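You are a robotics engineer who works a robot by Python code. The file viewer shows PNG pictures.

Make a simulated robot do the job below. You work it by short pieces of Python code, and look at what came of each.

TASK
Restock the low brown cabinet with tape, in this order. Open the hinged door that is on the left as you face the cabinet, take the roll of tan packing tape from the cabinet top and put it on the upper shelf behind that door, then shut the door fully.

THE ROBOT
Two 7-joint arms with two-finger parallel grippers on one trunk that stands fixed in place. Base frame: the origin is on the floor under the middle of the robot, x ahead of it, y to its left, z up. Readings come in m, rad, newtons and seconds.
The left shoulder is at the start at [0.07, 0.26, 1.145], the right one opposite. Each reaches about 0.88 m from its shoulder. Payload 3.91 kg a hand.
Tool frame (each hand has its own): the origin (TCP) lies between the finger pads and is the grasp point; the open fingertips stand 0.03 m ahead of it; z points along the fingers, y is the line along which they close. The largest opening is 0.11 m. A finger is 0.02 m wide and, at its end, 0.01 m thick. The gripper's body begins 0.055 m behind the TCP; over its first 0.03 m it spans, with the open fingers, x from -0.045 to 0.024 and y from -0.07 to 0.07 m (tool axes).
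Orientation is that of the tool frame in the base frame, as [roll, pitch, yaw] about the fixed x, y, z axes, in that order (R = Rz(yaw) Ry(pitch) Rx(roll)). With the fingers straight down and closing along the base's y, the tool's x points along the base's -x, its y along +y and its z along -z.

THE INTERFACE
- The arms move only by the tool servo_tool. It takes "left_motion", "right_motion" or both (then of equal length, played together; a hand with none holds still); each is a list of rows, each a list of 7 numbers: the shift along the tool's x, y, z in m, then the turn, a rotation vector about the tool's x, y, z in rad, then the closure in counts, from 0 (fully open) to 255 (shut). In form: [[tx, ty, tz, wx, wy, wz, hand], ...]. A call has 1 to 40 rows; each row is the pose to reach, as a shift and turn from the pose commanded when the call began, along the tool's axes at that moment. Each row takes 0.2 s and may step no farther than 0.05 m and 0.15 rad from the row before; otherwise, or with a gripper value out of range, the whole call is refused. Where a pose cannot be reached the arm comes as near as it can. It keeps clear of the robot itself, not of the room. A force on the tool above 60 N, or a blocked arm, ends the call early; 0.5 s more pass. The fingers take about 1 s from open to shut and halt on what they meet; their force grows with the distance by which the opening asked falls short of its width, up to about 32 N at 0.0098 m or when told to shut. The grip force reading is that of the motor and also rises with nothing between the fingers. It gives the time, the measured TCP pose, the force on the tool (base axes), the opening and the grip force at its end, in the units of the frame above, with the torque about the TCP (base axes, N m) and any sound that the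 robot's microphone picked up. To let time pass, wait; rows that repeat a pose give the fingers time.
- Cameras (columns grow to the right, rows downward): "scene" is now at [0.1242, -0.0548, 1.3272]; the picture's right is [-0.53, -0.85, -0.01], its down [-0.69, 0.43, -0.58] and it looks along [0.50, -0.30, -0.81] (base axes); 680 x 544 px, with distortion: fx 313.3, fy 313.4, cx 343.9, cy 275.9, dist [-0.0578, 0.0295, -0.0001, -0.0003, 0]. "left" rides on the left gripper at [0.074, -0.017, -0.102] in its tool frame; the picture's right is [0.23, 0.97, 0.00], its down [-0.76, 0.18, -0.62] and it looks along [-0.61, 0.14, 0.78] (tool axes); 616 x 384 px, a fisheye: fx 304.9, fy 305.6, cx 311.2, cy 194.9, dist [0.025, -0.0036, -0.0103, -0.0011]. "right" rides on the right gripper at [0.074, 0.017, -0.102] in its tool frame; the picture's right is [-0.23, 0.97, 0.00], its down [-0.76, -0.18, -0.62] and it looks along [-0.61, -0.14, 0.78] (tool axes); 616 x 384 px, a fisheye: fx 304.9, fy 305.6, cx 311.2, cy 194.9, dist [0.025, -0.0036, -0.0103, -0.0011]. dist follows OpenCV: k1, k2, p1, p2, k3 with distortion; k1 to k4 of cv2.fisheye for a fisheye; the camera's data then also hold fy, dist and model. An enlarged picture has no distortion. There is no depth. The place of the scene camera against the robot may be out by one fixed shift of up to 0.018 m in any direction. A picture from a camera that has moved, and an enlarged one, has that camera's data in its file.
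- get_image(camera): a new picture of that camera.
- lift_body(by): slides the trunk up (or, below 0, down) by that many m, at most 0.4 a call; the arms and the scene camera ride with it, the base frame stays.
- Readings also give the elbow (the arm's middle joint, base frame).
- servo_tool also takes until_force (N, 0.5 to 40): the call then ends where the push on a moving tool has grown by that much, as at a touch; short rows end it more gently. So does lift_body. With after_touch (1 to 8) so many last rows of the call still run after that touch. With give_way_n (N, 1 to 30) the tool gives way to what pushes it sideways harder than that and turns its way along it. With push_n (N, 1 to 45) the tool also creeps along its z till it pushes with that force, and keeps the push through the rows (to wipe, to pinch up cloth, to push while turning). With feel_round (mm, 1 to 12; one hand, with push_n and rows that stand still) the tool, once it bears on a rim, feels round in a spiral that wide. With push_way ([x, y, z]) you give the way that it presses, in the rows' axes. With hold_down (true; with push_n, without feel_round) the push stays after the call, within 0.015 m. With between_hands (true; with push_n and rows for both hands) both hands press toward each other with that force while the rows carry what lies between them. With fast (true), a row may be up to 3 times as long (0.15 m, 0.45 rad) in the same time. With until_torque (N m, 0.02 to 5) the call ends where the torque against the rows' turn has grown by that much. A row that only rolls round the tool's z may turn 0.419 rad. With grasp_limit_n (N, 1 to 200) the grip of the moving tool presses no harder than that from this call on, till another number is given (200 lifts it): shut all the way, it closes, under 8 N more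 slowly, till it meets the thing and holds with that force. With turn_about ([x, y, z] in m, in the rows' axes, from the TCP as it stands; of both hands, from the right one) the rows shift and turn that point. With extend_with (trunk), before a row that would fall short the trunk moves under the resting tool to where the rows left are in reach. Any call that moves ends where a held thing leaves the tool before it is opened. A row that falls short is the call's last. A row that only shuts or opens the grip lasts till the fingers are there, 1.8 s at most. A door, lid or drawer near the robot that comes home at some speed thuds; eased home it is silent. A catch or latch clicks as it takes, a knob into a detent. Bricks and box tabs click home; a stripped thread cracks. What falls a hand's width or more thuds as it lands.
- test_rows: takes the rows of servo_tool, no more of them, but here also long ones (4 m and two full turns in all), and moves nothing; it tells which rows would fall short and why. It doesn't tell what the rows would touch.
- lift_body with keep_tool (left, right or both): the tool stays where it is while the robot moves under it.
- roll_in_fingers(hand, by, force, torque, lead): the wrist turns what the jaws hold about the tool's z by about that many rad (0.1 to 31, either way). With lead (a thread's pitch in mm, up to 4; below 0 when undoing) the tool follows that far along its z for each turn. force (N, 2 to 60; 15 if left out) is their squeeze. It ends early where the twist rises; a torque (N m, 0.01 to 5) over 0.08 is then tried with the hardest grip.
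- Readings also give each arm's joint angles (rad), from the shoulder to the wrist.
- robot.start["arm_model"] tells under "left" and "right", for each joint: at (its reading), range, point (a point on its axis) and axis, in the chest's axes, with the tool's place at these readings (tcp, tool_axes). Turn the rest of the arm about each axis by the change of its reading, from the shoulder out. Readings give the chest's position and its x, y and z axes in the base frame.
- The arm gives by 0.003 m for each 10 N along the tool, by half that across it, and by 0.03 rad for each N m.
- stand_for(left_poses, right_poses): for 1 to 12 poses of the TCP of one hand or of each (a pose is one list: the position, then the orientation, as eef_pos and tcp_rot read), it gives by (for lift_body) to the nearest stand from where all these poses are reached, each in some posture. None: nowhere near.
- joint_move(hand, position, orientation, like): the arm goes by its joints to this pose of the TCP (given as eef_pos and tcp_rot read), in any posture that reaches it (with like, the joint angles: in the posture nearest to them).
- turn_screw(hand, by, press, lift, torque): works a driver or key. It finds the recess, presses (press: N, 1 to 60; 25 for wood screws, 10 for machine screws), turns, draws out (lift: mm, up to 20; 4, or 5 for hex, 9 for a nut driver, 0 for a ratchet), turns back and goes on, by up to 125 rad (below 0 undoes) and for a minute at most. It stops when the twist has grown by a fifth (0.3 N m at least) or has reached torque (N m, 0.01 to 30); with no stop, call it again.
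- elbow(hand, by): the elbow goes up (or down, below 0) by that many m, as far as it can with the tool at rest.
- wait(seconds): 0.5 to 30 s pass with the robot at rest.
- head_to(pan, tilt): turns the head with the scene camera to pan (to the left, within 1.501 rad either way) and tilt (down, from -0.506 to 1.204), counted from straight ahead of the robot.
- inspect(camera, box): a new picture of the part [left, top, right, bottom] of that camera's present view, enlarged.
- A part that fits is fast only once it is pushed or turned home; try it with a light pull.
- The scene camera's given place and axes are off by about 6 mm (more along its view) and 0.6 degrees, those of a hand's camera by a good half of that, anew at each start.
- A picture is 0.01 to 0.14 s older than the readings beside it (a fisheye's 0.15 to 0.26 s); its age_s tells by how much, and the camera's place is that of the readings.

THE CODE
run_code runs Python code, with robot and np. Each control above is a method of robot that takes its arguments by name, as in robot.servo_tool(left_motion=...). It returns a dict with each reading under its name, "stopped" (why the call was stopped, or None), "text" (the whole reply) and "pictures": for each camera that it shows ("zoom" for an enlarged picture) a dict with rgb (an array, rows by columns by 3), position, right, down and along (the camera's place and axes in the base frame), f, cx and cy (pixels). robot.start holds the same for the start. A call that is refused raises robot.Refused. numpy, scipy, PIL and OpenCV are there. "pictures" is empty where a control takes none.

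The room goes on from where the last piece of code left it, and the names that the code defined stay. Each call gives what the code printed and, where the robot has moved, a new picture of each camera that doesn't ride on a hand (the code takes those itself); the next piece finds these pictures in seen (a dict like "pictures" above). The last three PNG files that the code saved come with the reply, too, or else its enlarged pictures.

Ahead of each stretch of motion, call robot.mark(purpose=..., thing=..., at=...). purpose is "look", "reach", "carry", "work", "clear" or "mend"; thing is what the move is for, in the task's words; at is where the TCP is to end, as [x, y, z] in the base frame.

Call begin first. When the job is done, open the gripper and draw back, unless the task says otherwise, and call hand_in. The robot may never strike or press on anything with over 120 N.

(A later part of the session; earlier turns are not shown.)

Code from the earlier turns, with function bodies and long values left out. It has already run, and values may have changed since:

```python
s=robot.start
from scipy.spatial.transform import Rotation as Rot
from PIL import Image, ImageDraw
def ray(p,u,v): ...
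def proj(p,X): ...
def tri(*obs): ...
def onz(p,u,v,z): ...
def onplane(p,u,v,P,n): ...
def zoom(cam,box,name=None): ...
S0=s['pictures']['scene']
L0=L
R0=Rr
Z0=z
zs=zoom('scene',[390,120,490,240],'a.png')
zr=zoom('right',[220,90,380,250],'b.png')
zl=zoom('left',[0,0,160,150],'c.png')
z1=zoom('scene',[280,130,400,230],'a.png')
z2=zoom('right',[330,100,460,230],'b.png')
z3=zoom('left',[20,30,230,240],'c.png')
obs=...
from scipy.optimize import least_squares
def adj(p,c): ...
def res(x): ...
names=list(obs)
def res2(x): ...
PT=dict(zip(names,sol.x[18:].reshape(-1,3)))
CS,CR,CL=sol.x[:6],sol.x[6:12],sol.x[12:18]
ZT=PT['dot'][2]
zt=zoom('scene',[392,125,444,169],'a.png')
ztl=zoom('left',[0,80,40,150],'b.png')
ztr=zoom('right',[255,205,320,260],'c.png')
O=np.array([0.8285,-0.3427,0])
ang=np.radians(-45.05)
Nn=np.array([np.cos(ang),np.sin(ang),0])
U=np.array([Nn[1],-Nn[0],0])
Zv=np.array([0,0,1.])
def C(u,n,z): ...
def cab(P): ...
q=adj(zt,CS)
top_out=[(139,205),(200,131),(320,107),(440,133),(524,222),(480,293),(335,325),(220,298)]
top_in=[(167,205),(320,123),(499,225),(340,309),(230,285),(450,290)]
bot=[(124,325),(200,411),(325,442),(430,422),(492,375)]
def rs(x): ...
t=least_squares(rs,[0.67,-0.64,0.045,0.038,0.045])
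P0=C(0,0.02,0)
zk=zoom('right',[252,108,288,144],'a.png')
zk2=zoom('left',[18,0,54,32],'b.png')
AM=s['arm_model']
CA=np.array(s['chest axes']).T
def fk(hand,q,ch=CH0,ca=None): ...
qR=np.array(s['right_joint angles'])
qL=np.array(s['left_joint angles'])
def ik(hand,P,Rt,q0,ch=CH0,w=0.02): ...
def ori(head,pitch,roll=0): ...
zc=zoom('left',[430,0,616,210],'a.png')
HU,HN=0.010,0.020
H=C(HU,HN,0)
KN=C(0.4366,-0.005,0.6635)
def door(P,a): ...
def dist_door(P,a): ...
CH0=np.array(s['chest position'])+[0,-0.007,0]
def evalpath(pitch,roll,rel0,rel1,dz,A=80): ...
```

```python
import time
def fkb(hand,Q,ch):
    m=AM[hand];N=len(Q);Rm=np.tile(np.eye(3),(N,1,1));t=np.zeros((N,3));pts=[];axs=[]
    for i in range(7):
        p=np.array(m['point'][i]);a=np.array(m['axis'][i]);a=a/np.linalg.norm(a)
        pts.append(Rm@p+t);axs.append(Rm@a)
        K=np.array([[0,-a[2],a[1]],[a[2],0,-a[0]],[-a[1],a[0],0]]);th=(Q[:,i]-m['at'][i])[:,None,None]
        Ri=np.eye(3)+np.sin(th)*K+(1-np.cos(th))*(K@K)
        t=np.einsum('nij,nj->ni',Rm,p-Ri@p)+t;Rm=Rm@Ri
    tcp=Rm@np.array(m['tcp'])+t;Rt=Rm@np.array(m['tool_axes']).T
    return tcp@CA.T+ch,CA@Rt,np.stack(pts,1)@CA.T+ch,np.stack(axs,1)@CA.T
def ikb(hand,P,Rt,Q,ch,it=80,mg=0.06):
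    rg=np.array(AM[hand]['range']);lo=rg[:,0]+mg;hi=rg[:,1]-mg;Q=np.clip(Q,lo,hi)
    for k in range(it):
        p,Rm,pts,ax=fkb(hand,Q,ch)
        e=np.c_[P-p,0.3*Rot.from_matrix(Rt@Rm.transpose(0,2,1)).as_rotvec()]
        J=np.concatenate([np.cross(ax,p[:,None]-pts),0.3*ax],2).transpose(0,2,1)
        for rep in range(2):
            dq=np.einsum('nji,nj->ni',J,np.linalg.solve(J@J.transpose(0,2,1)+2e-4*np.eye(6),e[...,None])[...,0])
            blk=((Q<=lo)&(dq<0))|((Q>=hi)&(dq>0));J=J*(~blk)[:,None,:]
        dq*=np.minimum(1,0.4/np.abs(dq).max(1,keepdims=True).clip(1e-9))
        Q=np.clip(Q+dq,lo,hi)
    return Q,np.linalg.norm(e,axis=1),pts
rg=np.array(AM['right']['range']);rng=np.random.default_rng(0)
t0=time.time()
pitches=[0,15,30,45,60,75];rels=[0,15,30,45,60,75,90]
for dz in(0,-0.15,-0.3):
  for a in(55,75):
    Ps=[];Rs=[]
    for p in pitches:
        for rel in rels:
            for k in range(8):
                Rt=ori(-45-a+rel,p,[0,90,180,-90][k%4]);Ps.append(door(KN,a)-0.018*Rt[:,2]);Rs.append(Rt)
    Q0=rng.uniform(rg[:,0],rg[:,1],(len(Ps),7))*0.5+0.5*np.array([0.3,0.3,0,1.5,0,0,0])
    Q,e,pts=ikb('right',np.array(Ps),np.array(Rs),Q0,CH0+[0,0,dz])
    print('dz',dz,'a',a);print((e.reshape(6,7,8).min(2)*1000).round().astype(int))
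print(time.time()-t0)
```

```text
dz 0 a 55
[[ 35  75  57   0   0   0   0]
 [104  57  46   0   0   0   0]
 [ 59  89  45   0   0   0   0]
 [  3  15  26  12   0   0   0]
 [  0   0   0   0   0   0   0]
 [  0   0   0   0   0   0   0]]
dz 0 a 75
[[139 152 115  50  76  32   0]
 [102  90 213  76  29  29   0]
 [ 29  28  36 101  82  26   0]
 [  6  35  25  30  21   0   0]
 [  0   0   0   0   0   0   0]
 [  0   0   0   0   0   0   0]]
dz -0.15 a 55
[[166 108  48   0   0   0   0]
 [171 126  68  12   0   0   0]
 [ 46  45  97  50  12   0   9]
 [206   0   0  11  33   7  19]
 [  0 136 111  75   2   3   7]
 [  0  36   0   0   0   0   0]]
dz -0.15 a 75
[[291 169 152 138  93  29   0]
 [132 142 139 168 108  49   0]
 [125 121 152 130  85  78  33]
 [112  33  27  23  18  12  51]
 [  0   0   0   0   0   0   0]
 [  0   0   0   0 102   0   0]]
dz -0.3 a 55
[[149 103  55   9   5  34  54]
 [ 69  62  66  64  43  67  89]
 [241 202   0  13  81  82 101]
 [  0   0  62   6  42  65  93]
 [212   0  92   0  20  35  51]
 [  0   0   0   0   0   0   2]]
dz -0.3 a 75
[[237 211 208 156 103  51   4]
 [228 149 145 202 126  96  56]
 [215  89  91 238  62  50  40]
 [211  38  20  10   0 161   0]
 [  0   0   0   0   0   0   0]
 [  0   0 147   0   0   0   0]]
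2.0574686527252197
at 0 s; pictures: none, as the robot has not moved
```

```python
from scipy.spatial.transform import Slerp
def pose(r,h): return np.array(r[h+'_eef_pos']),Rot.from_euler('xyz',r[h+'_tcp_rot']).as_matrix()
def rows(cur,poses,g):
    p0,R0_=cur;gs=g if hasattr(g,'__len__') else [g]*len(poses)
    return [[*map(float,R0_.T@(p-p0)),*map(float,Rot.from_matrix(R0_.T@Rm).as_rotvec()),int(k)] for (p,Rm),k in zip(poses,gs)]
def kpose(a,pitch=60,rel=0,back=0.018,roll=180):
    Rt=ori(-45.05-a+rel,pitch,roll);return door(KN,a)-back*Rt[:,2],Rt
last=s
for pitch in(55,60,65):
    path=[kpose(0,pitch,back=0.12),kpose(0,pitch)]+[kpose(a,pitch) for a in range(5,95,5)]
    r=robot.test_rows(right_motion=rows(pose(last,'right'),path,100))
    print(pitch,{k:v for k,v in r.items() if k!='pictures'})
```

```text
55 {'stopped': None, 'text': 'right hand would fall short: row 1, 2, 3, 4, 5, 6, 7, 8, 9, 10, 11, 12, 13, 14, 15, 16, 17, 18, 19, 20 (row 1: joint 1, 7 at its end (1 is at the shoulder); short by 0.004 m and 0.017 rad; no clear posture reaches the last pose from here; it does with the tool turned by [0.052, -0.471, 0.209] rad about the base axes; with extend_with the robot looks for a place from which the rows are in reach)', 'right hand would fall short': 'row 1, 2, 3, 4, 5, 6, 7, 8, 9, 10, 11, 12, 13, 14, 15, 16, 17, 18, 19, 20 (row 1: joint 1, 7 at its end (1 is at the shoulder); short by 0.004 m and 0.017 rad; no clear posture reaches the last pose from here; it does with the tool turned by [0.052, -0.471, 0.209] rad about the base axes; with extend_with the robot looks for a place from which the rows are in reach)'}
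60 {'stopped': None, 'text': 'right hand would fall short: row 2, 3, 4, 5, 6, 7, 8, 9, 10, 11, 12, 13, 14, 15, 16, 17, 18, 19, 20 (row 2: joint 1, 7 at its end (1 is at the shoulder); short by 0.095 m and 0.0 rad; no clear posture reaches the last pose from here; it does with the tool turned by [0.035, -0.489, 0.192] rad about the base axes; with extend_with the robot looks for a place from which the rows are in reach)', 'right hand would fall short': 'row 2, 3, 4, 5, 6, 7, 8, 9, 10, 11, 12, 13, 14, 15, 16, 17, 18, 19, 20 (row 2: joint 1, 7 at its end (1 is at the shoulder); short by 0.095 m and 0.0 rad; no clear posture reaches the last pose from here; it does with the tool turned by [0.035, -0.489, 0.192] rad about the base axes; with extend_with the robot looks for a place from which the rows are in reach)'}
65 {'stopped': None, 'text': 'right hand would fall short: row 2, 3, 4, 5, 6, 7, 8, 9, 10, 11, 12, 13, 14, 15, 16, 17, 18, 19, 20 (row 2: joint 1, 7 at its end (1 is at the shoulder); short by 0.089 m and 0.0 rad; no clear posture reaches the last pose from here; it does with the tool turned by [0.192, -0.192, 0.0] rad about the base axes; with extend_with the robot looks for a place from which the rows are in reach)', 'right hand would fall short': 'row 2, 3, 4, 5, 6, 7, 8, 9, 10, 11, 12, 13, 14, 15, 16, 17, 18, 19, 20 (row 2: joint 1, 7 at its end (1 is at the shoulder); short by 0.089 m and 0.0 rad; no clear posture reaches the last pose from here; it does with the tool turned by [0.192, -0.192, 0.0] rad about the base axes; with extend_with the robot looks for a place from which the rows are in reach)'}
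at 0 s; pictures: scene
```

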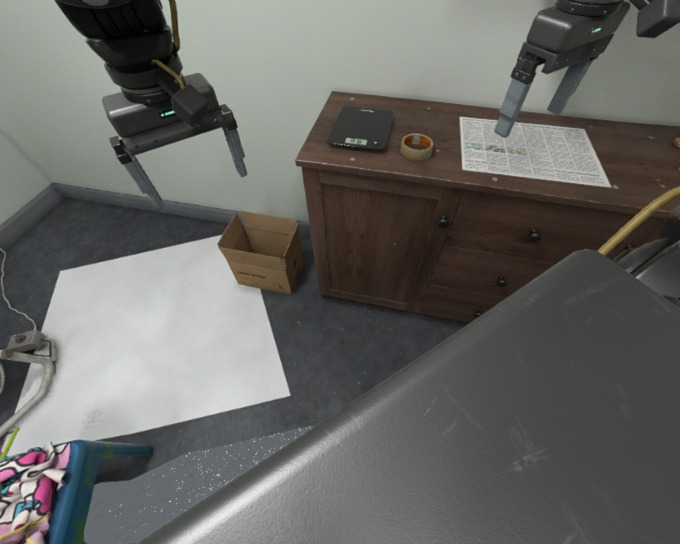

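```python
def manifold(P,Rt,dz=0,n=60,hand='right',mg=0.03):
    Q0=rng.uniform(rg[:,0],rg[:,1],(n,7))*0.7+0.3*np.array([0.3,0.3,0,1.5,0,0,0])
    Q,e,pts=ikb(hand,np.tile(P,(n,1)),np.tile(Rt,(n,1,1)),Q0,CH0+[0,0,dz],mg=mg)
    ok=e<1e-3;Q=Q[ok];pts=pts[ok]
    m=np.minimum(Q-rg[:,0],rg[:,1]-Q).min(1) if len(Q) else np.array([])
    o=np.argsort(-m);return Q[o],m[o],pts[o]
def hp(a,head,pitch=0,back=0.018,roll=-90):
    Rt=ori(head,pitch,roll);return door(KN,a)-back*Rt[:,2],Rt
for dz in(0,-0.12,-0.24):
  for pitch in(0,15):
    print('dz',dz,'pitch',pitch)
    for a,h in[(0,-40),(20,-40),(40,-40),(60,-40),(70,-30),(75,-30),(80,-35)]:
        Q,m,pts=manifold(*hp(a,h,pitch),dz=dz,n=40)
        print('  ',a,h,len(Q),*( (Q[0].round(2),m[0].round(2),pts[0,3].round(2)) if len(Q) else ()))
def p6(pr): return [*map(float,pr[0]),*map(float,Rot.from_matrix(pr[1]).as_euler('xyz'))]
for a,h in[(40,-40),(60,-40),(60,-20),(70,-25),(75,-30),(80,-35)]:
    print(a,h,robot.stand_for(right_poses=[p6(hp(a,h,0))])['text'])
```

```text
dz 0 pitch 0
   0 -40 36 [ 0.03  0.4  -0.04  1.07  0.67  0.12  2.18] 0.8 [ 0.11 -0.41  0.8 ]
   20 -40 27 [-0.24  0.18 -0.03  1.48  0.77  0.13  1.92] 0.58 [ 0.01 -0.33  0.78]
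   40 -40 20 [-0.27  0.04 -0.36  1.55  1.09  0.19  1.8 ] 0.38 [-0.01 -0.27  0.77]
   60 -40 18 [-0.17 -0.25 -0.45  1.33  1.19  0.39  1.71] 0.15 [ 0.03 -0.16  0.78]
   70 -30 19 [-0.07 -0.21 -0.71  1.19  1.3   0.28  1.79] 0.17 [ 0.07 -0.17  0.78]
   75 -30 21 [ 0.03 -0.28 -0.75  1.01  1.37  0.26  1.87] 0.1 [ 0.1  -0.14  0.79]
   80 -35 0
dz 0 pitch 15
   0 -40 34 [-0.04  0.37  0.17  1.34  0.38 -0.24  2.01] 0.77 [ 0.09 -0.41  0.79]
   20 -40 24 [-0.28  0.24 -0.05  1.7   0.71 -0.29  1.86] 0.65 [-0.   -0.36  0.78]
   40 -40 21 [-0.31  0.05 -0.33  1.79  1.02 -0.16  1.62] 0.44 [-0.02 -0.28  0.78]
   60 -40 15 [-0.2  -0.22 -0.52  1.59  1.2   0.03  1.52] 0.19 [ 0.02 -0.17  0.78]
   70 -30 20 [-0.11 -0.18 -0.72  1.48  1.24 -0.05  1.56] 0.22 [ 0.05 -0.18  0.78]
   75 -30 18 [-0.03 -0.25 -0.74  1.34  1.28 -0.04  1.59] 0.15 [ 0.08 -0.15  0.78]
   80 -35 19 [ 0.11 -0.37 -0.75  1.05  1.41 -0.05  1.72] 0.03 [ 0.13 -0.11  0.81]
dz -0.12 pitch 0
   0 -40 25 [-0.1   0.44  0.12  1.58  0.56 -0.22  1.97] 0.84 [ 0.07 -0.43  0.68]
   20 -40 23 [-0.31  0.29 -0.07  1.94  0.85 -0.21  1.71] 0.57 [-0.01 -0.37  0.67]
   40 -40 19 [-0.37 -0.05 -0.24  2.06  0.9   0.02  1.38] 0.35 [-0.04 -0.24  0.66]
   60 -40 20 [-0.22 -0.2  -0.62  1.85  1.23  0.21  1.28] 0.21 [ 0.01 -0.18  0.66]
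   70 -30 17 [-0.14 -0.18 -0.77  1.76  1.24  0.15  1.31] 0.22 [ 0.04 -0.18  0.66]
   75 -30 18 [-0.1  -0.27 -0.74  1.64  1.21  0.2   1.31] 0.13 [ 0.06 -0.14  0.67]
   80 -35 22 [ 0.06 -0.36 -0.8   1.38  1.43  0.19  1.43] 0.04 [ 0.11 -0.11  0.68]
dz -0.12 pitch 15
   0 -40 25 [-0.1   0.45  0.24  1.73  0.35 -0.6   1.95] 0.78 [ 0.07 -0.44  0.69]
   20 -40 36 [-0.29  0.31 -0.04  2.1   0.84 -0.62  1.61] 0.41 [-0.   -0.38  0.67]
   40 -40 26 [-0.29  0.03 -0.38  2.23  1.17 -0.36  1.18] 0.28 [-0.01 -0.27  0.65]
   60 -40 20 [-0.2  -0.25 -0.63  2.03  1.31 -0.07  1.06] 0.15 [ 0.02 -0.16  0.67]
   70 -30 19 [-0.15 -0.26 -0.71  1.93  1.26 -0.11  1.07] 0.14 [ 0.04 -0.15  0.67]
   75 -30 15 [-0.05 -0.29 -0.79  1.8   1.36 -0.12  1.12] 0.1 [ 0.07 -0.14  0.67]
   80 -35 0
dz -0.24 pitch 0
   0 -40 19 [-0.13  0.73 -0.01  1.89  0.74 -0.61  1.99] 0.62 [ 0.06 -0.52  0.62]
   20 -40 25 [-0.22  0.47 -0.2   2.3   1.15 -0.54  1.4 ] 0.21 [ 0.03 -0.43  0.57]
   40 -40 14 [-0.32 -0.32 -0.06  2.44  0.64 -0.26  0.98] 0.07 [-0.01 -0.15  0.56]
   60 -40 18 [-0.19 -0.3  -0.68  2.24  1.18  0.12  0.81] 0.1 [ 0.02 -0.14  0.55]
   70 -30 23 [-0.09 -0.26 -0.84  2.13  1.27  0.05  0.85] 0.15 [ 0.06 -0.15  0.55]
   75 -30 20 [-0.   -0.3  -0.88  2.    1.35  0.06  0.89] 0.11 [ 0.09 -0.13  0.55]
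   80 -35 0
dz -0.24 pitch 15
   0 -40 30 [-0.13  0.79  0.12  1.99  0.42 -0.98  2.18] 0.53 [ 0.07 -0.54  0.64]
   20 -40 33 [ 0.11 -0.27  0.71  2.41  0.12 -0.99  1.2 ] 0.11 [ 0.13 -0.18  0.54]
   40 -40 0
   60 -40 0
   70 -30 0
   75 -30 0
   80 -35 0
40 -40 by: 0.0
60 -40 by: 0.0
60 -20 by: 0.0
70 -25 by: 0.0
75 -30 by: None
80 -35 by: None
at 0 s; pictures: scene
```

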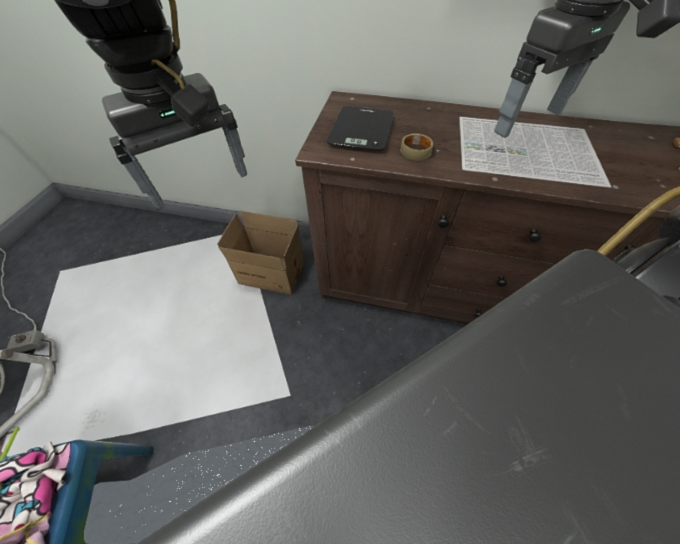

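```python
def toolpts(w=0.11):
    P=[]
    for sy in(-1,1):
        for sx in(-1,1): P+=[[sx*0.01,sy*(w/2+0.01),0.03],[sx*0.01,sy*w/2,0.03],[sx*0.01,sy*(w/2+0.016),0.0],[sx*0.012,sy*(w/2+0.025),-0.055]]
        for x in(-0.045,0.024): P+=[[x,sy*0.075,-0.055],[x,sy*0.075,-0.085],[x,sy*0.07,-0.125]]
        P+=[[0.1,sy*0.04,-0.10],[0.09,sy*0.04,-0.13],[0.07,sy*0.04,-0.085]]
    for th in np.linspace(0,2*np.pi,8,endpoint=False):
        P+=[[0.05*np.cos(th),0.05*np.sin(th),zz] for zz in(-0.15,-0.19,-0.23)]
    return np.array(P)
def cabs(P): P=np.atleast_2d(P)-O;return np.c_[P@U,P@Nn,P[:,2]]
def dbox(c,lo,hi): return np.linalg.norm(np.maximum(0,np.maximum(np.array(lo)-c,c-np.array(hi))),axis=1)
def simj(q0,q1,ch=CH0,hand='right'):
    p0=fk(hand,q0,ch)[0];p1=fk(hand,q1,ch)[0];d=(p1-p0)/np.linalg.norm(p1-p0)
    for t in np.linspace(0,1,11):
        p,Rm,pts=fk(hand,q0+(q1-q0)*t,ch);W=p+toolpts()@Rm.T
        print(round(t,1),cab(p).round(2),'dev',np.linalg.norm(np.cross(p-p0,d)).round(2),'clear',dbox(cabs(W),[0,-0.012,0],[1.5,0.42,0.84]).min().round(3),'elbow',pts[3].round(2))
pre=hp(0,-38,8,back=0.13)
Q,m,pts=manifold(*pre,n=80)
print(Q[:12].round(2),m[:12].round(2))
Q1,e,pp=ikb('right',pre[0][None],pre[1][None],np.array([[-0.2,0.55,-0.1,1.6,0.8,-0.3,2.0]]),CH0);print(Q1.round(2),e,pp[0,3])
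simj(qR,Q1[0])
path=[pre,hp(0,-38,8)]+[hp(a,-38+a*13/70,8) for a in range(5,75,5)]
print(robot.test_rows(right_motion=rows(pose(last,'right'),path,100))['text'])
```

```text
[[-0.32  0.29  0.11  1.63  0.56 -0.11  1.96]
 [-0.31  0.26  0.15  1.63  0.52 -0.1   1.94]
 [-0.3   0.18  0.26  1.64  0.4  -0.08  1.87]
 [-0.3   0.18  0.27  1.64  0.4  -0.08  1.87]
 [-0.29  0.15  0.32  1.64  0.35 -0.07  1.84]
 [-0.28  0.14  0.33  1.64  0.34 -0.07  1.83]
 [-0.29  0.55 -0.3   1.58  0.93 -0.25  2.18]
 [-0.28  0.57 -0.33  1.58  0.95 -0.27  2.2 ]
 [-0.27  0.1   0.38  1.64  0.28 -0.06  1.8 ]
 [-0.24  0.04  0.49  1.65  0.17 -0.05  1.73]
 [-0.24  0.65 -0.49  1.56  1.06 -0.33  2.26]
 [-0.21 -0.02  0.58  1.65  0.07 -0.04  1.67]] [0.69 0.66 0.58 0.58 0.55 0.54 0.54 0.51 0.51 0.44 0.4  0.38]
[[-0.31  0.46 -0.15  1.6   0.8  -0.19  2.11]] [2.45201132e-16] [-0.00701386 -0.43109316  0.81203881]
0.0 [ 0.47 -0.21  1.11] dev 0.0 clear 0.279 elbow [ 0.1  -0.55  1.4 ]
0.1 [ 0.43 -0.18  1.06] dev 0.04 clear 0.213 elbow [ 0.11 -0.59  1.34]
0.2 [ 0.38 -0.16  1.02] dev 0.09 clear 0.164 elbow [ 0.11 -0.62  1.28]
0.3 [ 0.35 -0.14  0.99] dev 0.13 clear 0.125 elbow [ 0.11 -0.64  1.21]
0.4 [ 0.32 -0.11  0.97] dev 0.16 clear 0.091 elbow [ 0.1  -0.65  1.14]
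0.5 [ 0.31 -0.09  0.94] dev 0.17 clear 0.057 elbow [ 0.09 -0.64  1.07]
0.6 [ 0.32 -0.07  0.91] dev 0.17 clear 0.019 elbow [ 0.07 -0.62  1.  ]
0.7 [ 0.34 -0.06  0.87] dev 0.16 clear 0.001 elbow [ 0.05 -0.59  0.94]
0.8 [ 0.37 -0.06  0.81] dev 0.12 clear 0.009 elbow [ 0.03 -0.54  0.89]
0.9 [ 0.41 -0.08  0.75] dev 0.07 clear 0.04 elbow [ 0.01 -0.49  0.84]
1.0 [ 0.45 -0.13  0.68] dev 0.0 clear 0.081 elbow [-0.01 -0.43  0.81]
every row is in reach
at 0 s; pictures: scene
```

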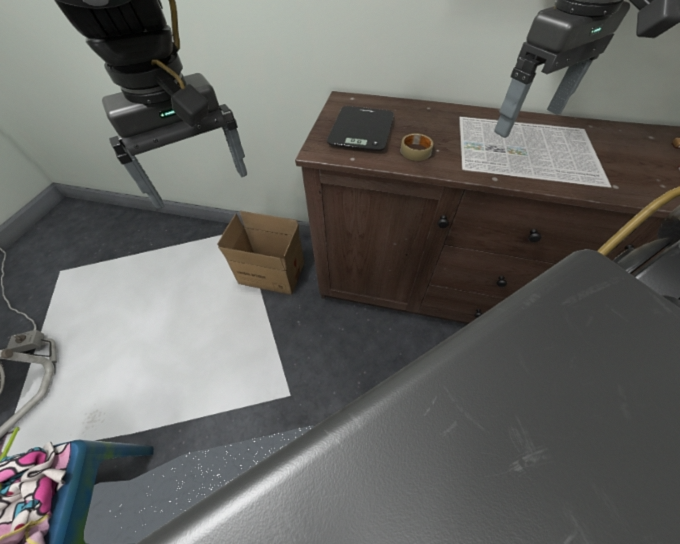

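```python
from scipy.interpolate import PchipInterpolator
def smooth(wps,vmax=0.04,wmax=0.125,nmin=3,blend=0.12):
    # flowing path through waypoints (p,R), corners rounded, eased at both ends
    P=np.array([w[0] for w in wps]);Rs=Rot.from_matrix(np.array([w[1] for w in wps]))
    d=np.maximum(np.linalg.norm(np.diff(P,axis=0),axis=1)/vmax,(Rs[:-1].inv()*Rs[1:]).magnitude()/wmax).clip(1e-3)
    S=np.r_[0,np.cumsum(d)];n=max(nmin,int(np.ceil(S[-1]+2.0)))
    w=np.ones(n);w[0]=w[-1]=0.35
    if n>3:w[1]=w[-2]=0.7
    ss=(np.cumsum(w)/w.sum()*S[-1]).clip(0,S[-1])
    Pc=cabs(P);c=PchipInterpolator(S,Pc)(ss) if len(P)>2 else np.array([np.interp(ss,S,Pc[:,k]) for k in range(3)]).T
    return [(C(*ci),Ri) for ci,Ri in zip(c,Slerp(S,Rs)(ss).as_matrix())]
def steps(cur,path):
    a=[cur]+list(path)
    return len(path),round(max(np.linalg.norm(x[0]-y[0]) for x,y in zip(a,a[1:])),3),round(max(Rot.from_matrix(x[1].T@y[1]).magnitude() for x,y in zip(a,a[1:])),3)
cur=pose(last,'right')
pre=hp(0,-38,8,back=0.09)
p1=smooth([cur,pre],wmax=0.135);print(steps(cur,p1),Rot.from_matrix(cur[1].T@pre[1]).magnitude())
print(min(dbox(cabs(p+toolpts()@Rm.T),[0,-0.012,0],[1.5,0.42,0.84]).min() for p,Rm in p1))
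for A,hE in[(65,-25),(70,-28),(70,-35),(75,-32)]:
    arc=[hp(a,-38+a*(hE+38)/A,8) for a in np.linspace(0,A,10)]
    rel=[hp(A,hE,8,back=0.085)]
    rel+=[(rel[0][0]+0.15*U+[0,0,0.06],ori(-25,15,-70)),(C(0.33,-0.1,0.92),ori(-35,30,0)),(C(0.32,0.1,0.835),ori(-35,30,0))]
    print(A,hE,len(p1),robot.test_rows(right_motion=rows(cur,p1+arc+rel,100))['text'])
```

```text
(21, np.float64(0.023), 0.129) 2.4685795506226533
0.04176165297914505
65 -25 21 right hand would fall short: row 34 (row 34: joint 4 at its end (1 is at the shoulder); short by 0.299 m and 3.77 rad; another posture of the arm reaches the last pose; with extend_with the robot looks for a place from which the rows are in reach)
70 -28 21 right hand would fall short: row 32, 34 (row 32: the arm would meet the robot's body; short by 0.007 m and 0.0 rad; another posture of the arm reaches the last pose; with extend_with the robot looks for a place from which the rows are in reach)
70 -35 21 right hand would fall short: row 31, 32, 33, 34 (row 31: the arm would meet the robot's body; short by 0.028 m and 0.0 rad; another posture of the arm reaches the last pose; with extend_with the robot looks for a place from which the rows are in reach)
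75 -32 21 right hand would fall short: row 31, 32, 33 (row 31: the arm would meet the robot's body; short by 0.041 m and 0.0 rad; another posture of the arm reaches the last pose; with extend_with the robot looks for a place from which the rows are in reach)
at 0 s; pictures: scene
```

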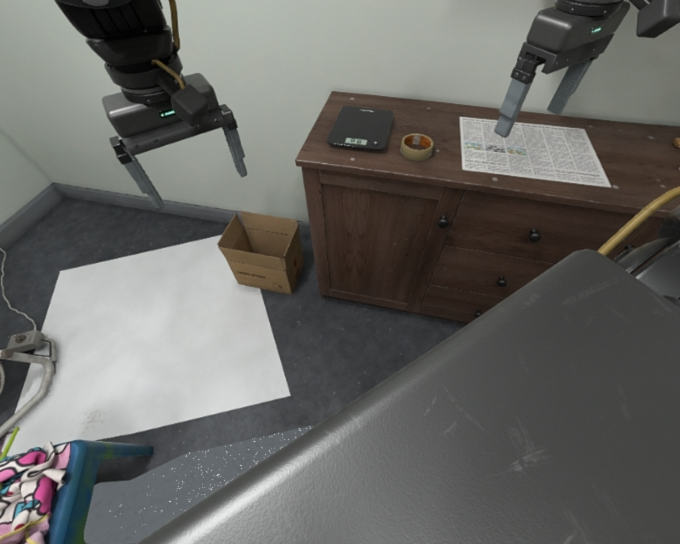

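```python
def show(r,h='right'):
    p,Rm=pose(r,h)
    print('t',r['time'],'stopped',r['stopped'],'| cab',cab(p),'F',r[h+'_force'],'T',r[h+'_torque'],'w',r[h+'_grip_width'],'gf',r[h+'_gripper_force'],'q',r[h+'_joint angles'],'elbow',r[h+'_elbow'],'chest',r['chest position'])
    ex={k:v for k,v in r.items() if k not in s and k not in('pictures','text')}
    if ex: print(ex)
robot.mark(purpose='reach',thing='knob of the left cabinet door',at=[float(x) for x in hp(0,-38,8)[0]])
last=robot.servo_tool(right_motion=rows(cur,p1,np.linspace(5,100,len(p1))))
show(last);print(pose(last,'right')[0]-pre[0])
R1=robot.get_image(camera='right')['pictures']['right'];Image.fromarray(R1['rgb']).save('a.png')
uv=proj(R1,KN)[0];print(uv)
k1=zoom('right',[int(uv[0]-60),int(uv[1]-60),int(uv[0]+60),int(uv[1]+60)],'b.png');print(proj(k1,KN),k1['f'])
k1s=zoom('scene',[380,180,500,290],'c.png')
```

```text
t 5.8 stopped None | cab [ 0.4478 -0.0932  0.6744] F [0.4, 0.7, 0.1] T [0.0, 0.02, -0.01] w 0.066 gf 0.0 q [0.26, 0.908, -1.454, 1.339, 1.396, -0.738, 2.683] elbow [0.1404, -0.5399, 0.8961] chest [-0.0007, -0.008, 1.1469]
{"right joints allow a turn about the tool's z of": [0.349, -5.76]}
[-4.46683706e-05 -3.55617247e-04 -1.62557909e-03]
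[311.72852456 104.89561017]
[[311.29103229 334.36463186]] 1398.4
at 6 s; pictures: scene, a.png, b.png, c.png
```

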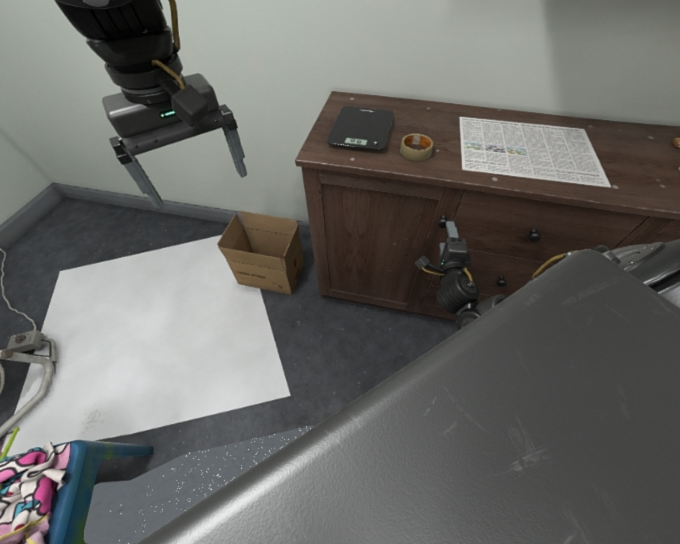

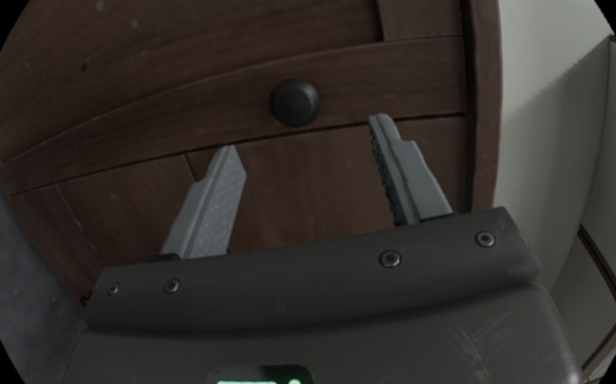

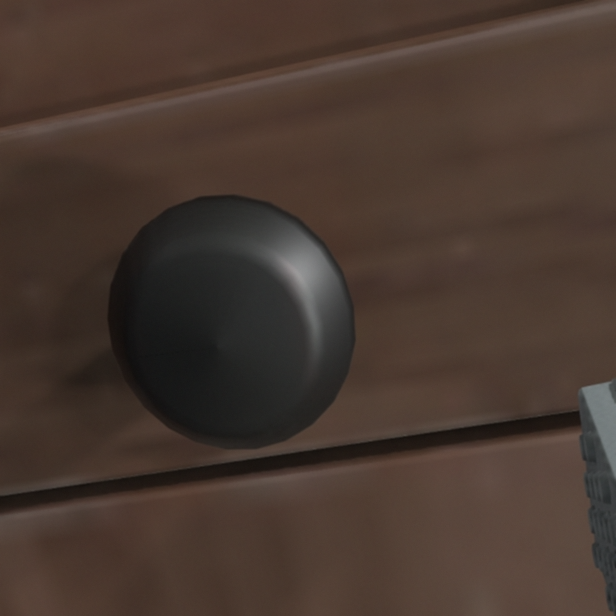

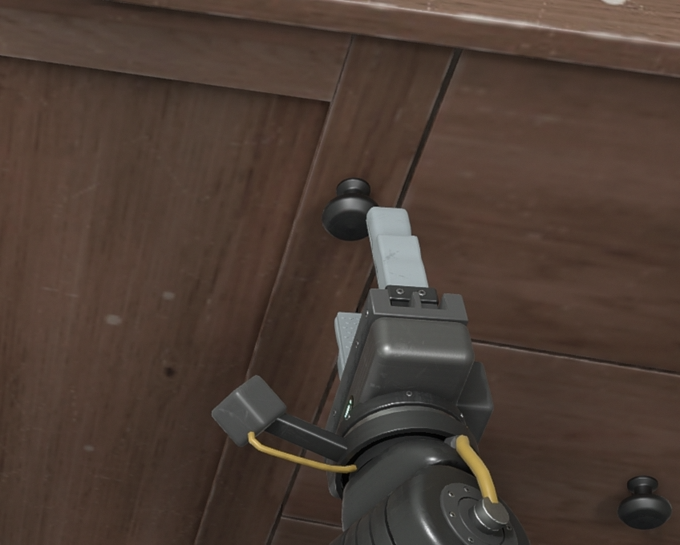

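```python
k2=zoom('right',[190,20,450,220],'a.png')
k3=zoom('right',[60,0,200,110],'b.png')
pT,RT=pose(last,'right');w=last['right_grip_width']
for sy in(-1,1):
    for sx in(-1,1): print(sy,sx,proj(k2,pT+RT@[sx*0.01,sy*w/2,0.03]).round(1),proj(adj(k1s,CS),pT+RT@[sx*0.01,sy*(w/2+0.01),0.03]).round(1))
print(cab(tri((k1,231,322),(zk,316,298))[0]),tri((k1,231,322),(zk,316,298))[1])
print(cab(tri((k1,231,322),(zk2,268,514))[0]),tri((k1,231,322),(zk2,268,514))[1])
```

```text
-1 -1 [[169.7 457.5]] [[363.4 333.2]]
-1 1 [[142.1 393.8]] [[329.1 330.8]]
1 -1 [[415.9 409.2]] [[401.3 216.4]]
1 1 [[407.8 337.1]] [[364.4 214. ]]
[ 0.4356 -0.0041  0.6514] [0.0024, 0.0024]
[ 0.4368 -0.0034  0.654 ] [0.004, 0.004]
at 6 s; pictures: a.png, b.png
```

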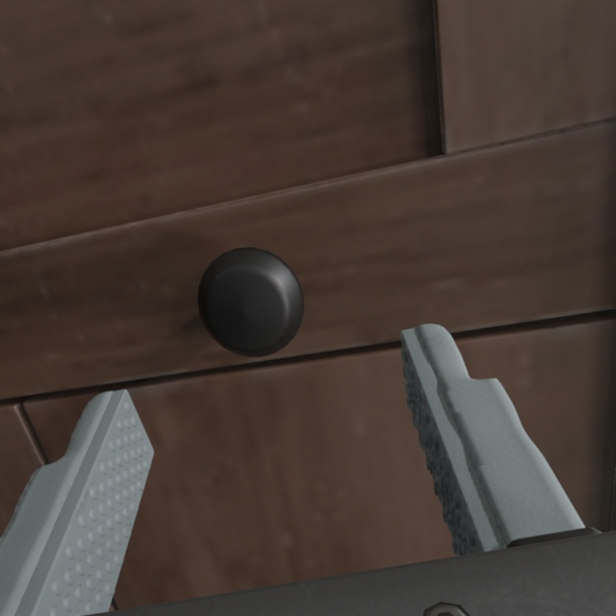

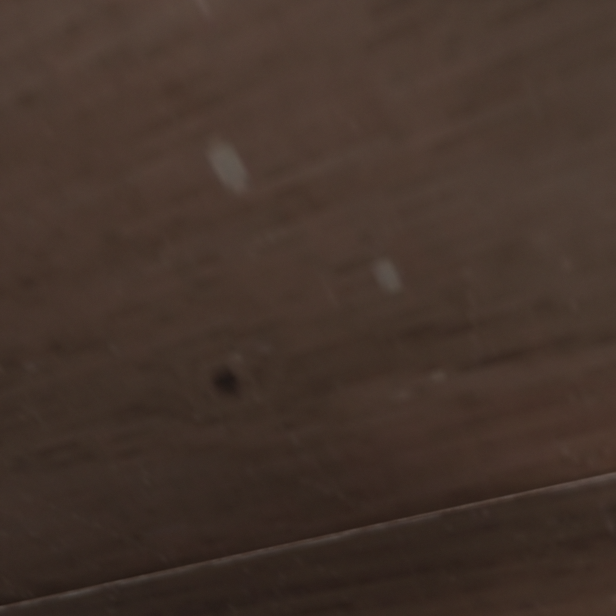

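```python
RT0=pose(s,'right')[1];LT0=pose(s,'left')[1]
for p in(zr,z2,R0,zk,ztr):p['RT']=RT0
for p in(zl,z3,L0,zk2,ztl):p['RT']=LT0
for p in(k1,k2,k3,R1):p['RT']=RT
def adj2(p,c):
    T=p.get('RT',np.eye(3));return adj(p,np.r_[T@c[:3],T@c[3:]])
obs['rim']=[('s',zs,349,465),('r',zk,317,298),('l',zk2,268,514),('r',k2,251,302)]
obs.pop('cap',None)
if len(obs['ftr'])==3:
    obs['ftr'].append(('r',k2,445,154));obs['dspot']=[('s',k1s,113,321),('r',zr,367,171),('l',z3,333,177),('r',k3,227,166)]
obs['dk']=[('s',k1s,170,372),('r',zr,312,110),('l',z3,321,137),('r',k3,226,381)]
obs['ds2']=[('s',k1s,167,296),('r',zr,325,169),('l',z3,284,153),('r',k3,387,275)]
names=list(obs)
X0=np.array([tri(*[o[1:] for o in obs[n]])[0] for n in names])
def res3(x):
    Cc={'s':x[0:6],'r':x[6:12],'l':x[12:18]};dw=x[18];P=dict(zip(names,x[19:].reshape(-1,3)));out=[]
    for n in names:
        for c,p,u,v in obs[n]: out+=list((proj(adj2(p,Cc[c]),P[n])[0]-[u,v])/(2.5 if p is k3 or n in('rim','base') else 1.5 if 'model' not in p else 1.0))
    for sy,sx,u,v in[(-1,-1,153,452),(-1,1,126,390),(1,1,401,331)]:
        out+=list((proj(adj2(k2,Cc['r']),pT+RT@[sx*0.0095,sy*(w/2+dw),0.03])[0]-[u,v])/2.5)
    out+=list((proj(adj2(k1s,Cc['s']),pT+RT@[0,w/2+0.009,0.029])[0]-[388,208])/3)
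    out+=list(Cc['s'][:3]/0.012)+list(Cc['s'][3:]/0.008)
    for c in 'rl': out+=list(Cc[c][:3]/0.003)+list(Cc[c][3:]/0.005)
    zs_=[P[k][2] for k in('dot','paper','dot2','dot3','paper2')]
    out+=list((np.array(zs_)-np.mean(zs_))/0.001)+[(P['ftr'][2]-P['ftl'][2])/0.001,P['sheet1'][2]/0.003,P['sheet2'][2]/0.003,dw/0.001]
    return np.array(out)
sol=least_squares(res3,np.r_[np.zeros(19),X0.ravel()],loss='soft_l1')
print(sol.x[:18].reshape(3,6).round(4),sol.x[18]); print(np.abs(sol.fun).round(1))
PT=dict(zip(names,sol.x[19:].reshape(-1,3)))
for n in names: print(n,cab(PT[n]))
CS,CR,CL=sol.x[:6],sol.x[6:12],sol.x[12:18]
ZT=PT['dot'][2];q=adj(zt,CS)
t=least_squares(rs,[0.67,-0.64,0.045,0.038,0.045]);print(t.x,cab([*t.x[:2],ZT]));TAPE=np.array([*t.x[:2],ZT])
print('corner',cab(onz(adj(z1,CS),99,163,ZT)),cab(onz(adj(zs,CS),670,317,ZT)))
print('knob dia',247/k1['f']*np.linalg.norm(PT['rim']-adj2(k1,CR)['position']))
```

```text
[[-0.0116 -0.0001 -0.0051  0.0123  0.009  -0.0067]
 [-0.0029  0.0014  0.0004 -0.0043  0.003  -0.0053]
 [ 0.0009  0.0026  0.0022 -0.0011 -0.002   0.0005]] 0.0008187204303034319
[0.6 1.  0.1 0.6 0.5 0.3 0.1 0.  0.5 0.6 0.7 0.  0.1 0.6 0.  0.3 0.  0.4
 0.  0.3 0.5 0.5 0.2 0.5 0.5 0.3 0.1 0.1 0.  0.2 0.3 0.1 0.3 0.5 0.1 0.4
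 0.4 0.6 0.  0.3 0.3 0.5 0.  0.  0.  0.  0.7 0.5 0.1 0.8 0.8 1.5 0.1 0.1
 0.4 0.  0.  0.2 0.  0.2 0.  0.3 0.1 0.2 0.1 0.1 0.4 0.4 0.1 0.3 0.1 0.2
 0.  0.2 0.4 0.1 0.4 0.1 0.1 0.1 0.1 0.1 0.1 1.6 0.1 0.2 1.1 0.2 0.8 0.3
 0.2 0.2 0.2 0.3 0.2 0.3 0.2 0.2 0.4 0.  0.1 0.9 0.2 0.4 0.4 0.  0.2 0.
 0.1 0.1 0.  0.4 0.5 0.8 1.  0.  0.4 1.5 1.1 0.8 1.  0.5 0.1 0.9 0.6 1.1
 0.3 0.9 0.7 0.2 0.4 0.1 0.  0.  0.  0.  0.  0.1 0.1 0.  0.8]
base [0.4334 0.0104 0.6584]
ftr [0.4058 0.0136 0.7201]
dot [0.3789 0.1262 0.8013]
paper [0.4479 0.0534 0.8014]
pbl [0.0591 0.0146 0.1248]
ftl [0.0595 0.013  0.7202]
dot2 [0.1496 0.0338 0.8013]
T [0.2025 0.0964 0.8194]
knot [0.053  0.0167 0.6819]
doorbl [0.0101 0.009  0.0779]
dspot [0.3066 0.02   0.4954]
dot3 [0.0765 0.3742 0.8013]
sheet1 [ 6.000e-04 -4.456e-01 -3.000e-04]
sheet2 [-1.428 -0.116  0.   ]
paper2 [0.8262 0.0696 0.8014]
dk1 [ 0.6963 -0.0052  0.6537]
rim [ 0.4338 -0.0111  0.6577]
dk [0.3536 0.0195 0.4504]
ds2 [0.34   0.0215 0.528 ]
[ 0.67985621 -0.64354511  0.0434826   0.03752014  0.02909409] [0.3177 0.1079 0.8013]
corner [-0.0043 -0.0012  0.8013] [ 0.5759 -0.0032  0.8013]
knob dia 0.035392295442958854
at 6 s; pictures: none, as the robot has not moved
```

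```python
KN=C(0.434,-0.010,0.6575);H=C(0.005,0.022,0)
cur=pose(last,'right')
BK=0.0165;PI=5
def arcp(a): return hp(a,-38+a*11/65,PI,back=BK)
g=arcp(0)
path=[g]+[arcp(a) for a in np.arange(3,67,3)]+[hp(66,-25,8,back=0.08)]
txt=robot.test_rows(right_motion=rows(cur,path,100))['text'];print(txt)
if txt.startswith('every'):
    p2=smooth([cur,hp(0,-38,PI,back=0.05),g],vmax=0.022);print(steps(cur,p2))
    last=robot.servo_tool(right_motion=rows(cur,p2,100));show(last);print(pose(last,'right')[0]-g[0])
    if last['stopped'] is None and np.linalg.norm(last['right_force'])<4:
        last=robot.servo_tool(right_motion=[[0,0,0,0,0,0,255]]);show(last)
    g0=zoom('right',[210,90,410,270],'a.png')
    zoom('scene',[380,180,500,290],'b.png')
```

```text
every row is in reach
(6, np.float64(0.017), 0.023)
t 7.3 stopped None | cab [ 0.4357 -0.0266  0.6602] F [-0.5, 0.8, 0.4] T [0.0, 0.0, 0.01] w 0.066 gf 0.0 q [0.227, 0.787, -1.107, 1.038, 1.086, -0.499, 2.803] elbow [0.1462, -0.5098, 0.8693] chest [-0.0006, -0.0081, 1.1471]
{"right joints allow a turn about the tool's z of": [2.618, -6.283]}
[-3.03720681e-05  4.19424807e-04  1.26193024e-03]
t 8.3 stopped None | cab [ 0.4341 -0.0261  0.6589] F [0.7, 1.5, 0.1] T [-0.01, -0.01, 0.02] w 0.0342 gf 32.4 q [0.225, 0.782, -1.107, 1.028, 1.093, -0.49, 2.801] elbow [0.1459, -0.5048, 0.8654] chest [-0.0003, -0.0083, 1.1471]
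{'left_mean force': [0.27, -0.22, 0.06], 'right_mean force': [0.34, 0.4, -0.2], "right joints allow a turn about the tool's z of": [2.618, -6.283]}
at 8 s; pictures: scene, a.png, b.png
```

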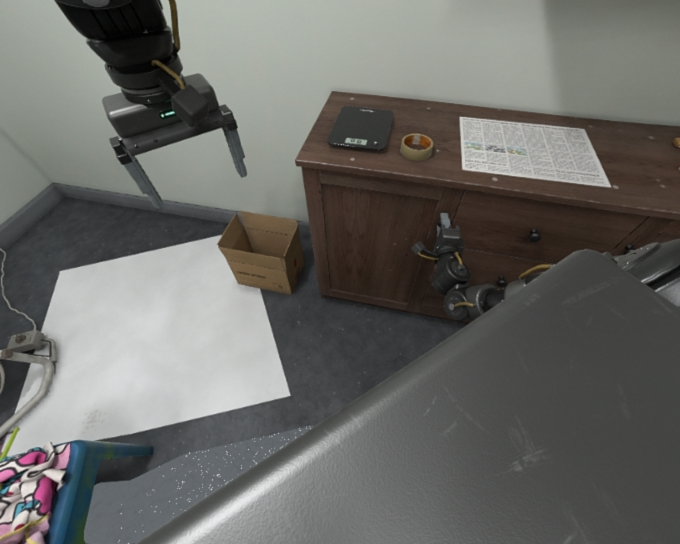

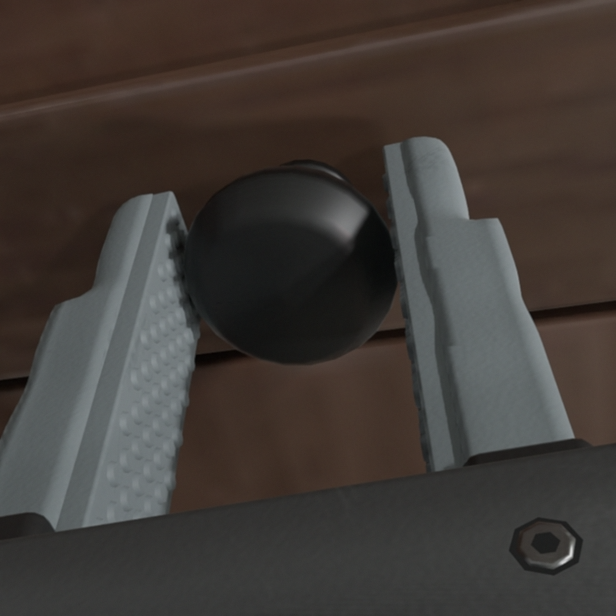

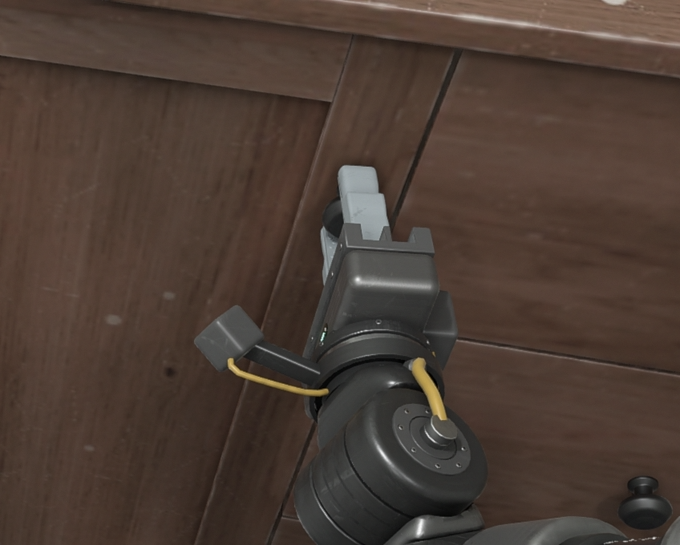

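```python
def knob_in_tool(z,u,v,r):
    p,Rm=pose(r,'right');z['RT']=Rm
    return (Rm.T@(onplane(adj2(z,CR),u,v,p,Rm[:,1])-p)).round(4)
print(knob_in_tool(g0,290,264,last)); g0['RT']=pose(last,'right')[1];print(proj(adj2(g0,CR),KN))
cmd=g
robot.mark(purpose='work',thing='left cabinet door',at=[float(x) for x in arcp(66)[0]])
p3=[arcp(a) for a in(0.4,1.1,2.2,3.8,6,8.6,11.5,14.5,17.5,20.5,23,25,26)]
last=robot.servo_tool(right_motion=rows(cmd,p3,255));show(last);cmd=p3[-1];print(pose(last,'right')[0]-cmd[0])
g1=zoom('right',[210,90,410,270],'a.png')
d1=zoom('scene',[280,140,460,350],'b.png')
```

```text
[ 0.0022 -0.      0.0101]
[[296.67604658 265.32641571]]
t 11.4 stopped None | cab [ 0.382  -0.212   0.6596] F [-4.7, -0.8, -1.6] T [0.01, -0.43, -0.23] w 0.0341 gf 32.1 q [-0.194, 0.494, -0.677, 1.543, 1.248, -0.187, 2.115] elbow [0.0268, -0.4216, 0.8033] chest [-0.0001, -0.0087, 1.1464]
{"right joints allow a turn about the tool's z of": [1.396, -5.236]}
[-0.00227227 -0.00074481  0.00066193]
at 11 s; pictures: scene, a.png, b.png
```

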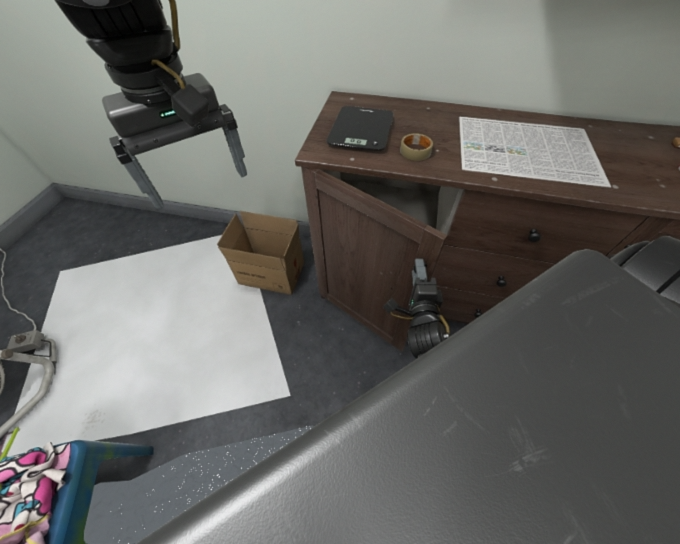

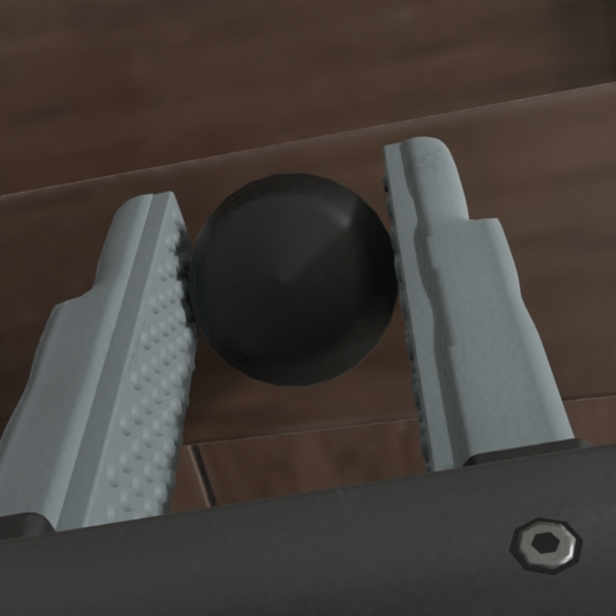

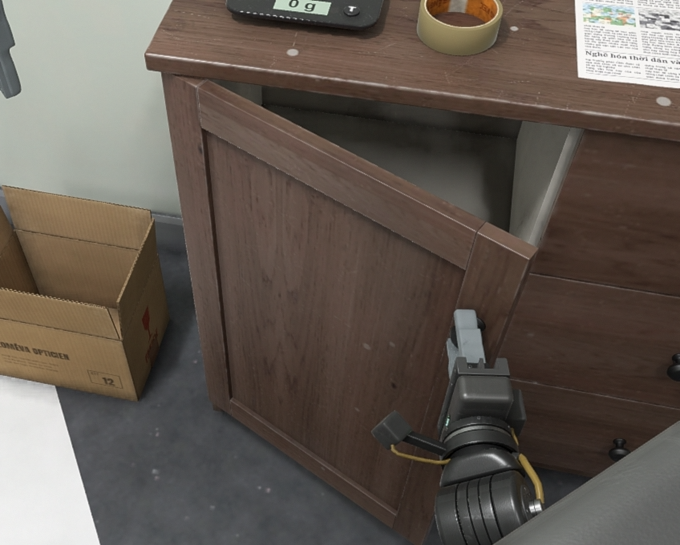

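```python
def knob_tool(z,u,v,dpx,r):
    p,Rm=pose(r,'right');z['RT']=Rm;o,d=ray(adj2(z,CR),u,v);P=o+d*0.0354*z['f']/dpx
    return (Rm.T@(P-p)).round(4),cab(P)
print(knob_tool(g1,293,280,210,last))
H=C(0.003,0.015,0)
print(cab(door(KN,26)))
p4=[arcp(a) for a in(27,29,32,35.5,39,42.5,46,49.5,53,56.5,60,63,65,66)]
relp=[hp(66,-25,8,back=0.05),hp(66,-22,10,back=0.08)]
txt=robot.test_rows(right_motion=rows(cmd,p4+relp,255))['text'];print(txt)
if txt.startswith('every'):
    last=robot.servo_tool(right_motion=rows(cmd,p4,255));show(last);cmd=p4[-1];print(pose(last,'right')[0]-cmd[0])
    g2=zoom('right',[210,90,410,270],'a.png')
    d2=zoom('scene',[270,140,480,380],'b.png')
    R2=robot.get_image(camera='right')['pictures']['right'];Image.fromarray(R2['rgb']).save('c.png')
```

```text
(array([-0.006 , -0.0028,  0.0228]), array([ 0.3837, -0.1888,  0.6549]))
[ 0.3794 -0.1964  0.6575]
every row is in reach
t 14.7 stopped None | cab [ 0.1592 -0.4045  0.6596] F [1.2, -0.4, -5.7] T [-0.15, -0.27, -0.13] w 0.0337 gf 31.6 q [-0.162, -0.134, -0.682, 1.396, 1.175, 0.201, 1.682] elbow [0.0349, -0.1903, 0.774] chest [0.0012, -0.0073, 1.1454]
{"right joints allow a turn about the tool's z of": [0.175, -4.712]}
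[0.00105213 0.00097693 0.00066193]
at 15 s; pictures: scene, a.png, b.png, c.png
```

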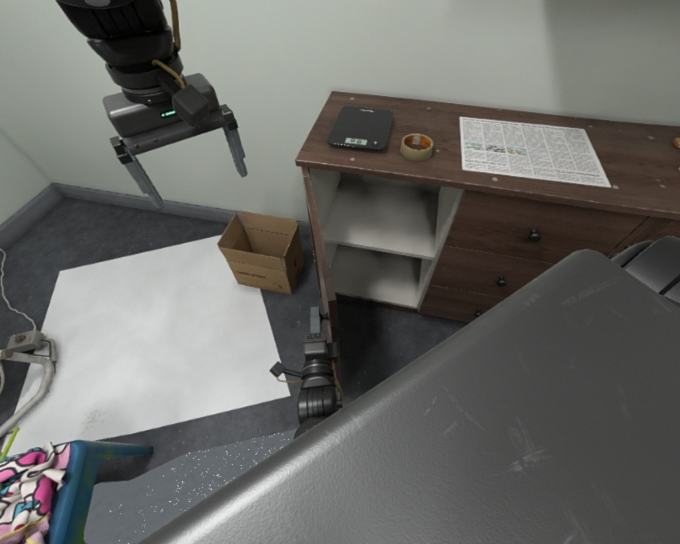

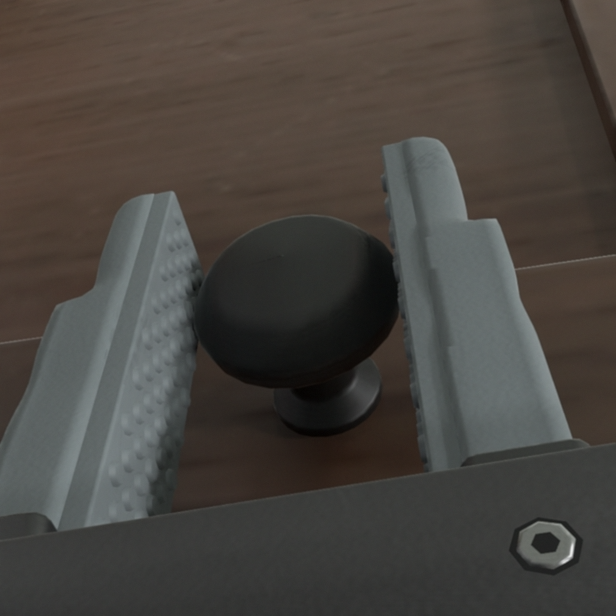

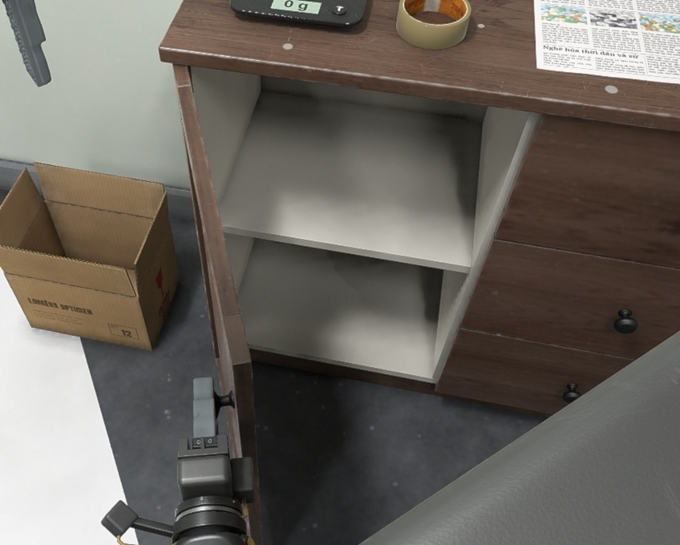

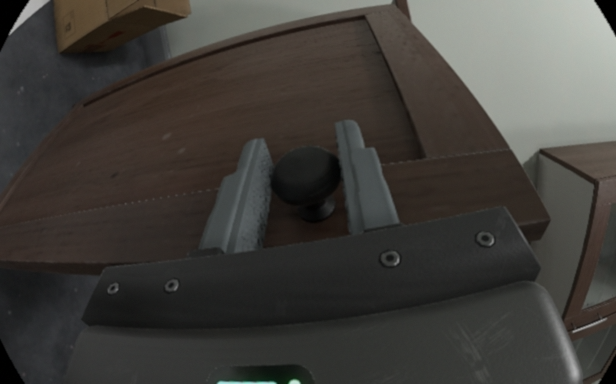

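```python
e1=zoom('scene',[310,170,470,320],'a.png')
e2=zoom('left',[30,0,230,140],'b.png');e2['RT']=pose(last,'left')[1]
print(knob_tool(g2,298,302,206,last),cab(door(KN,66)))
```

```text
(array([-0.0119, -0.0025,  0.022 ]), array([ 0.1639, -0.3801,  0.6553])) [ 0.1555 -0.3889  0.6575]
at 15 s; pictures: a.png, b.png
```

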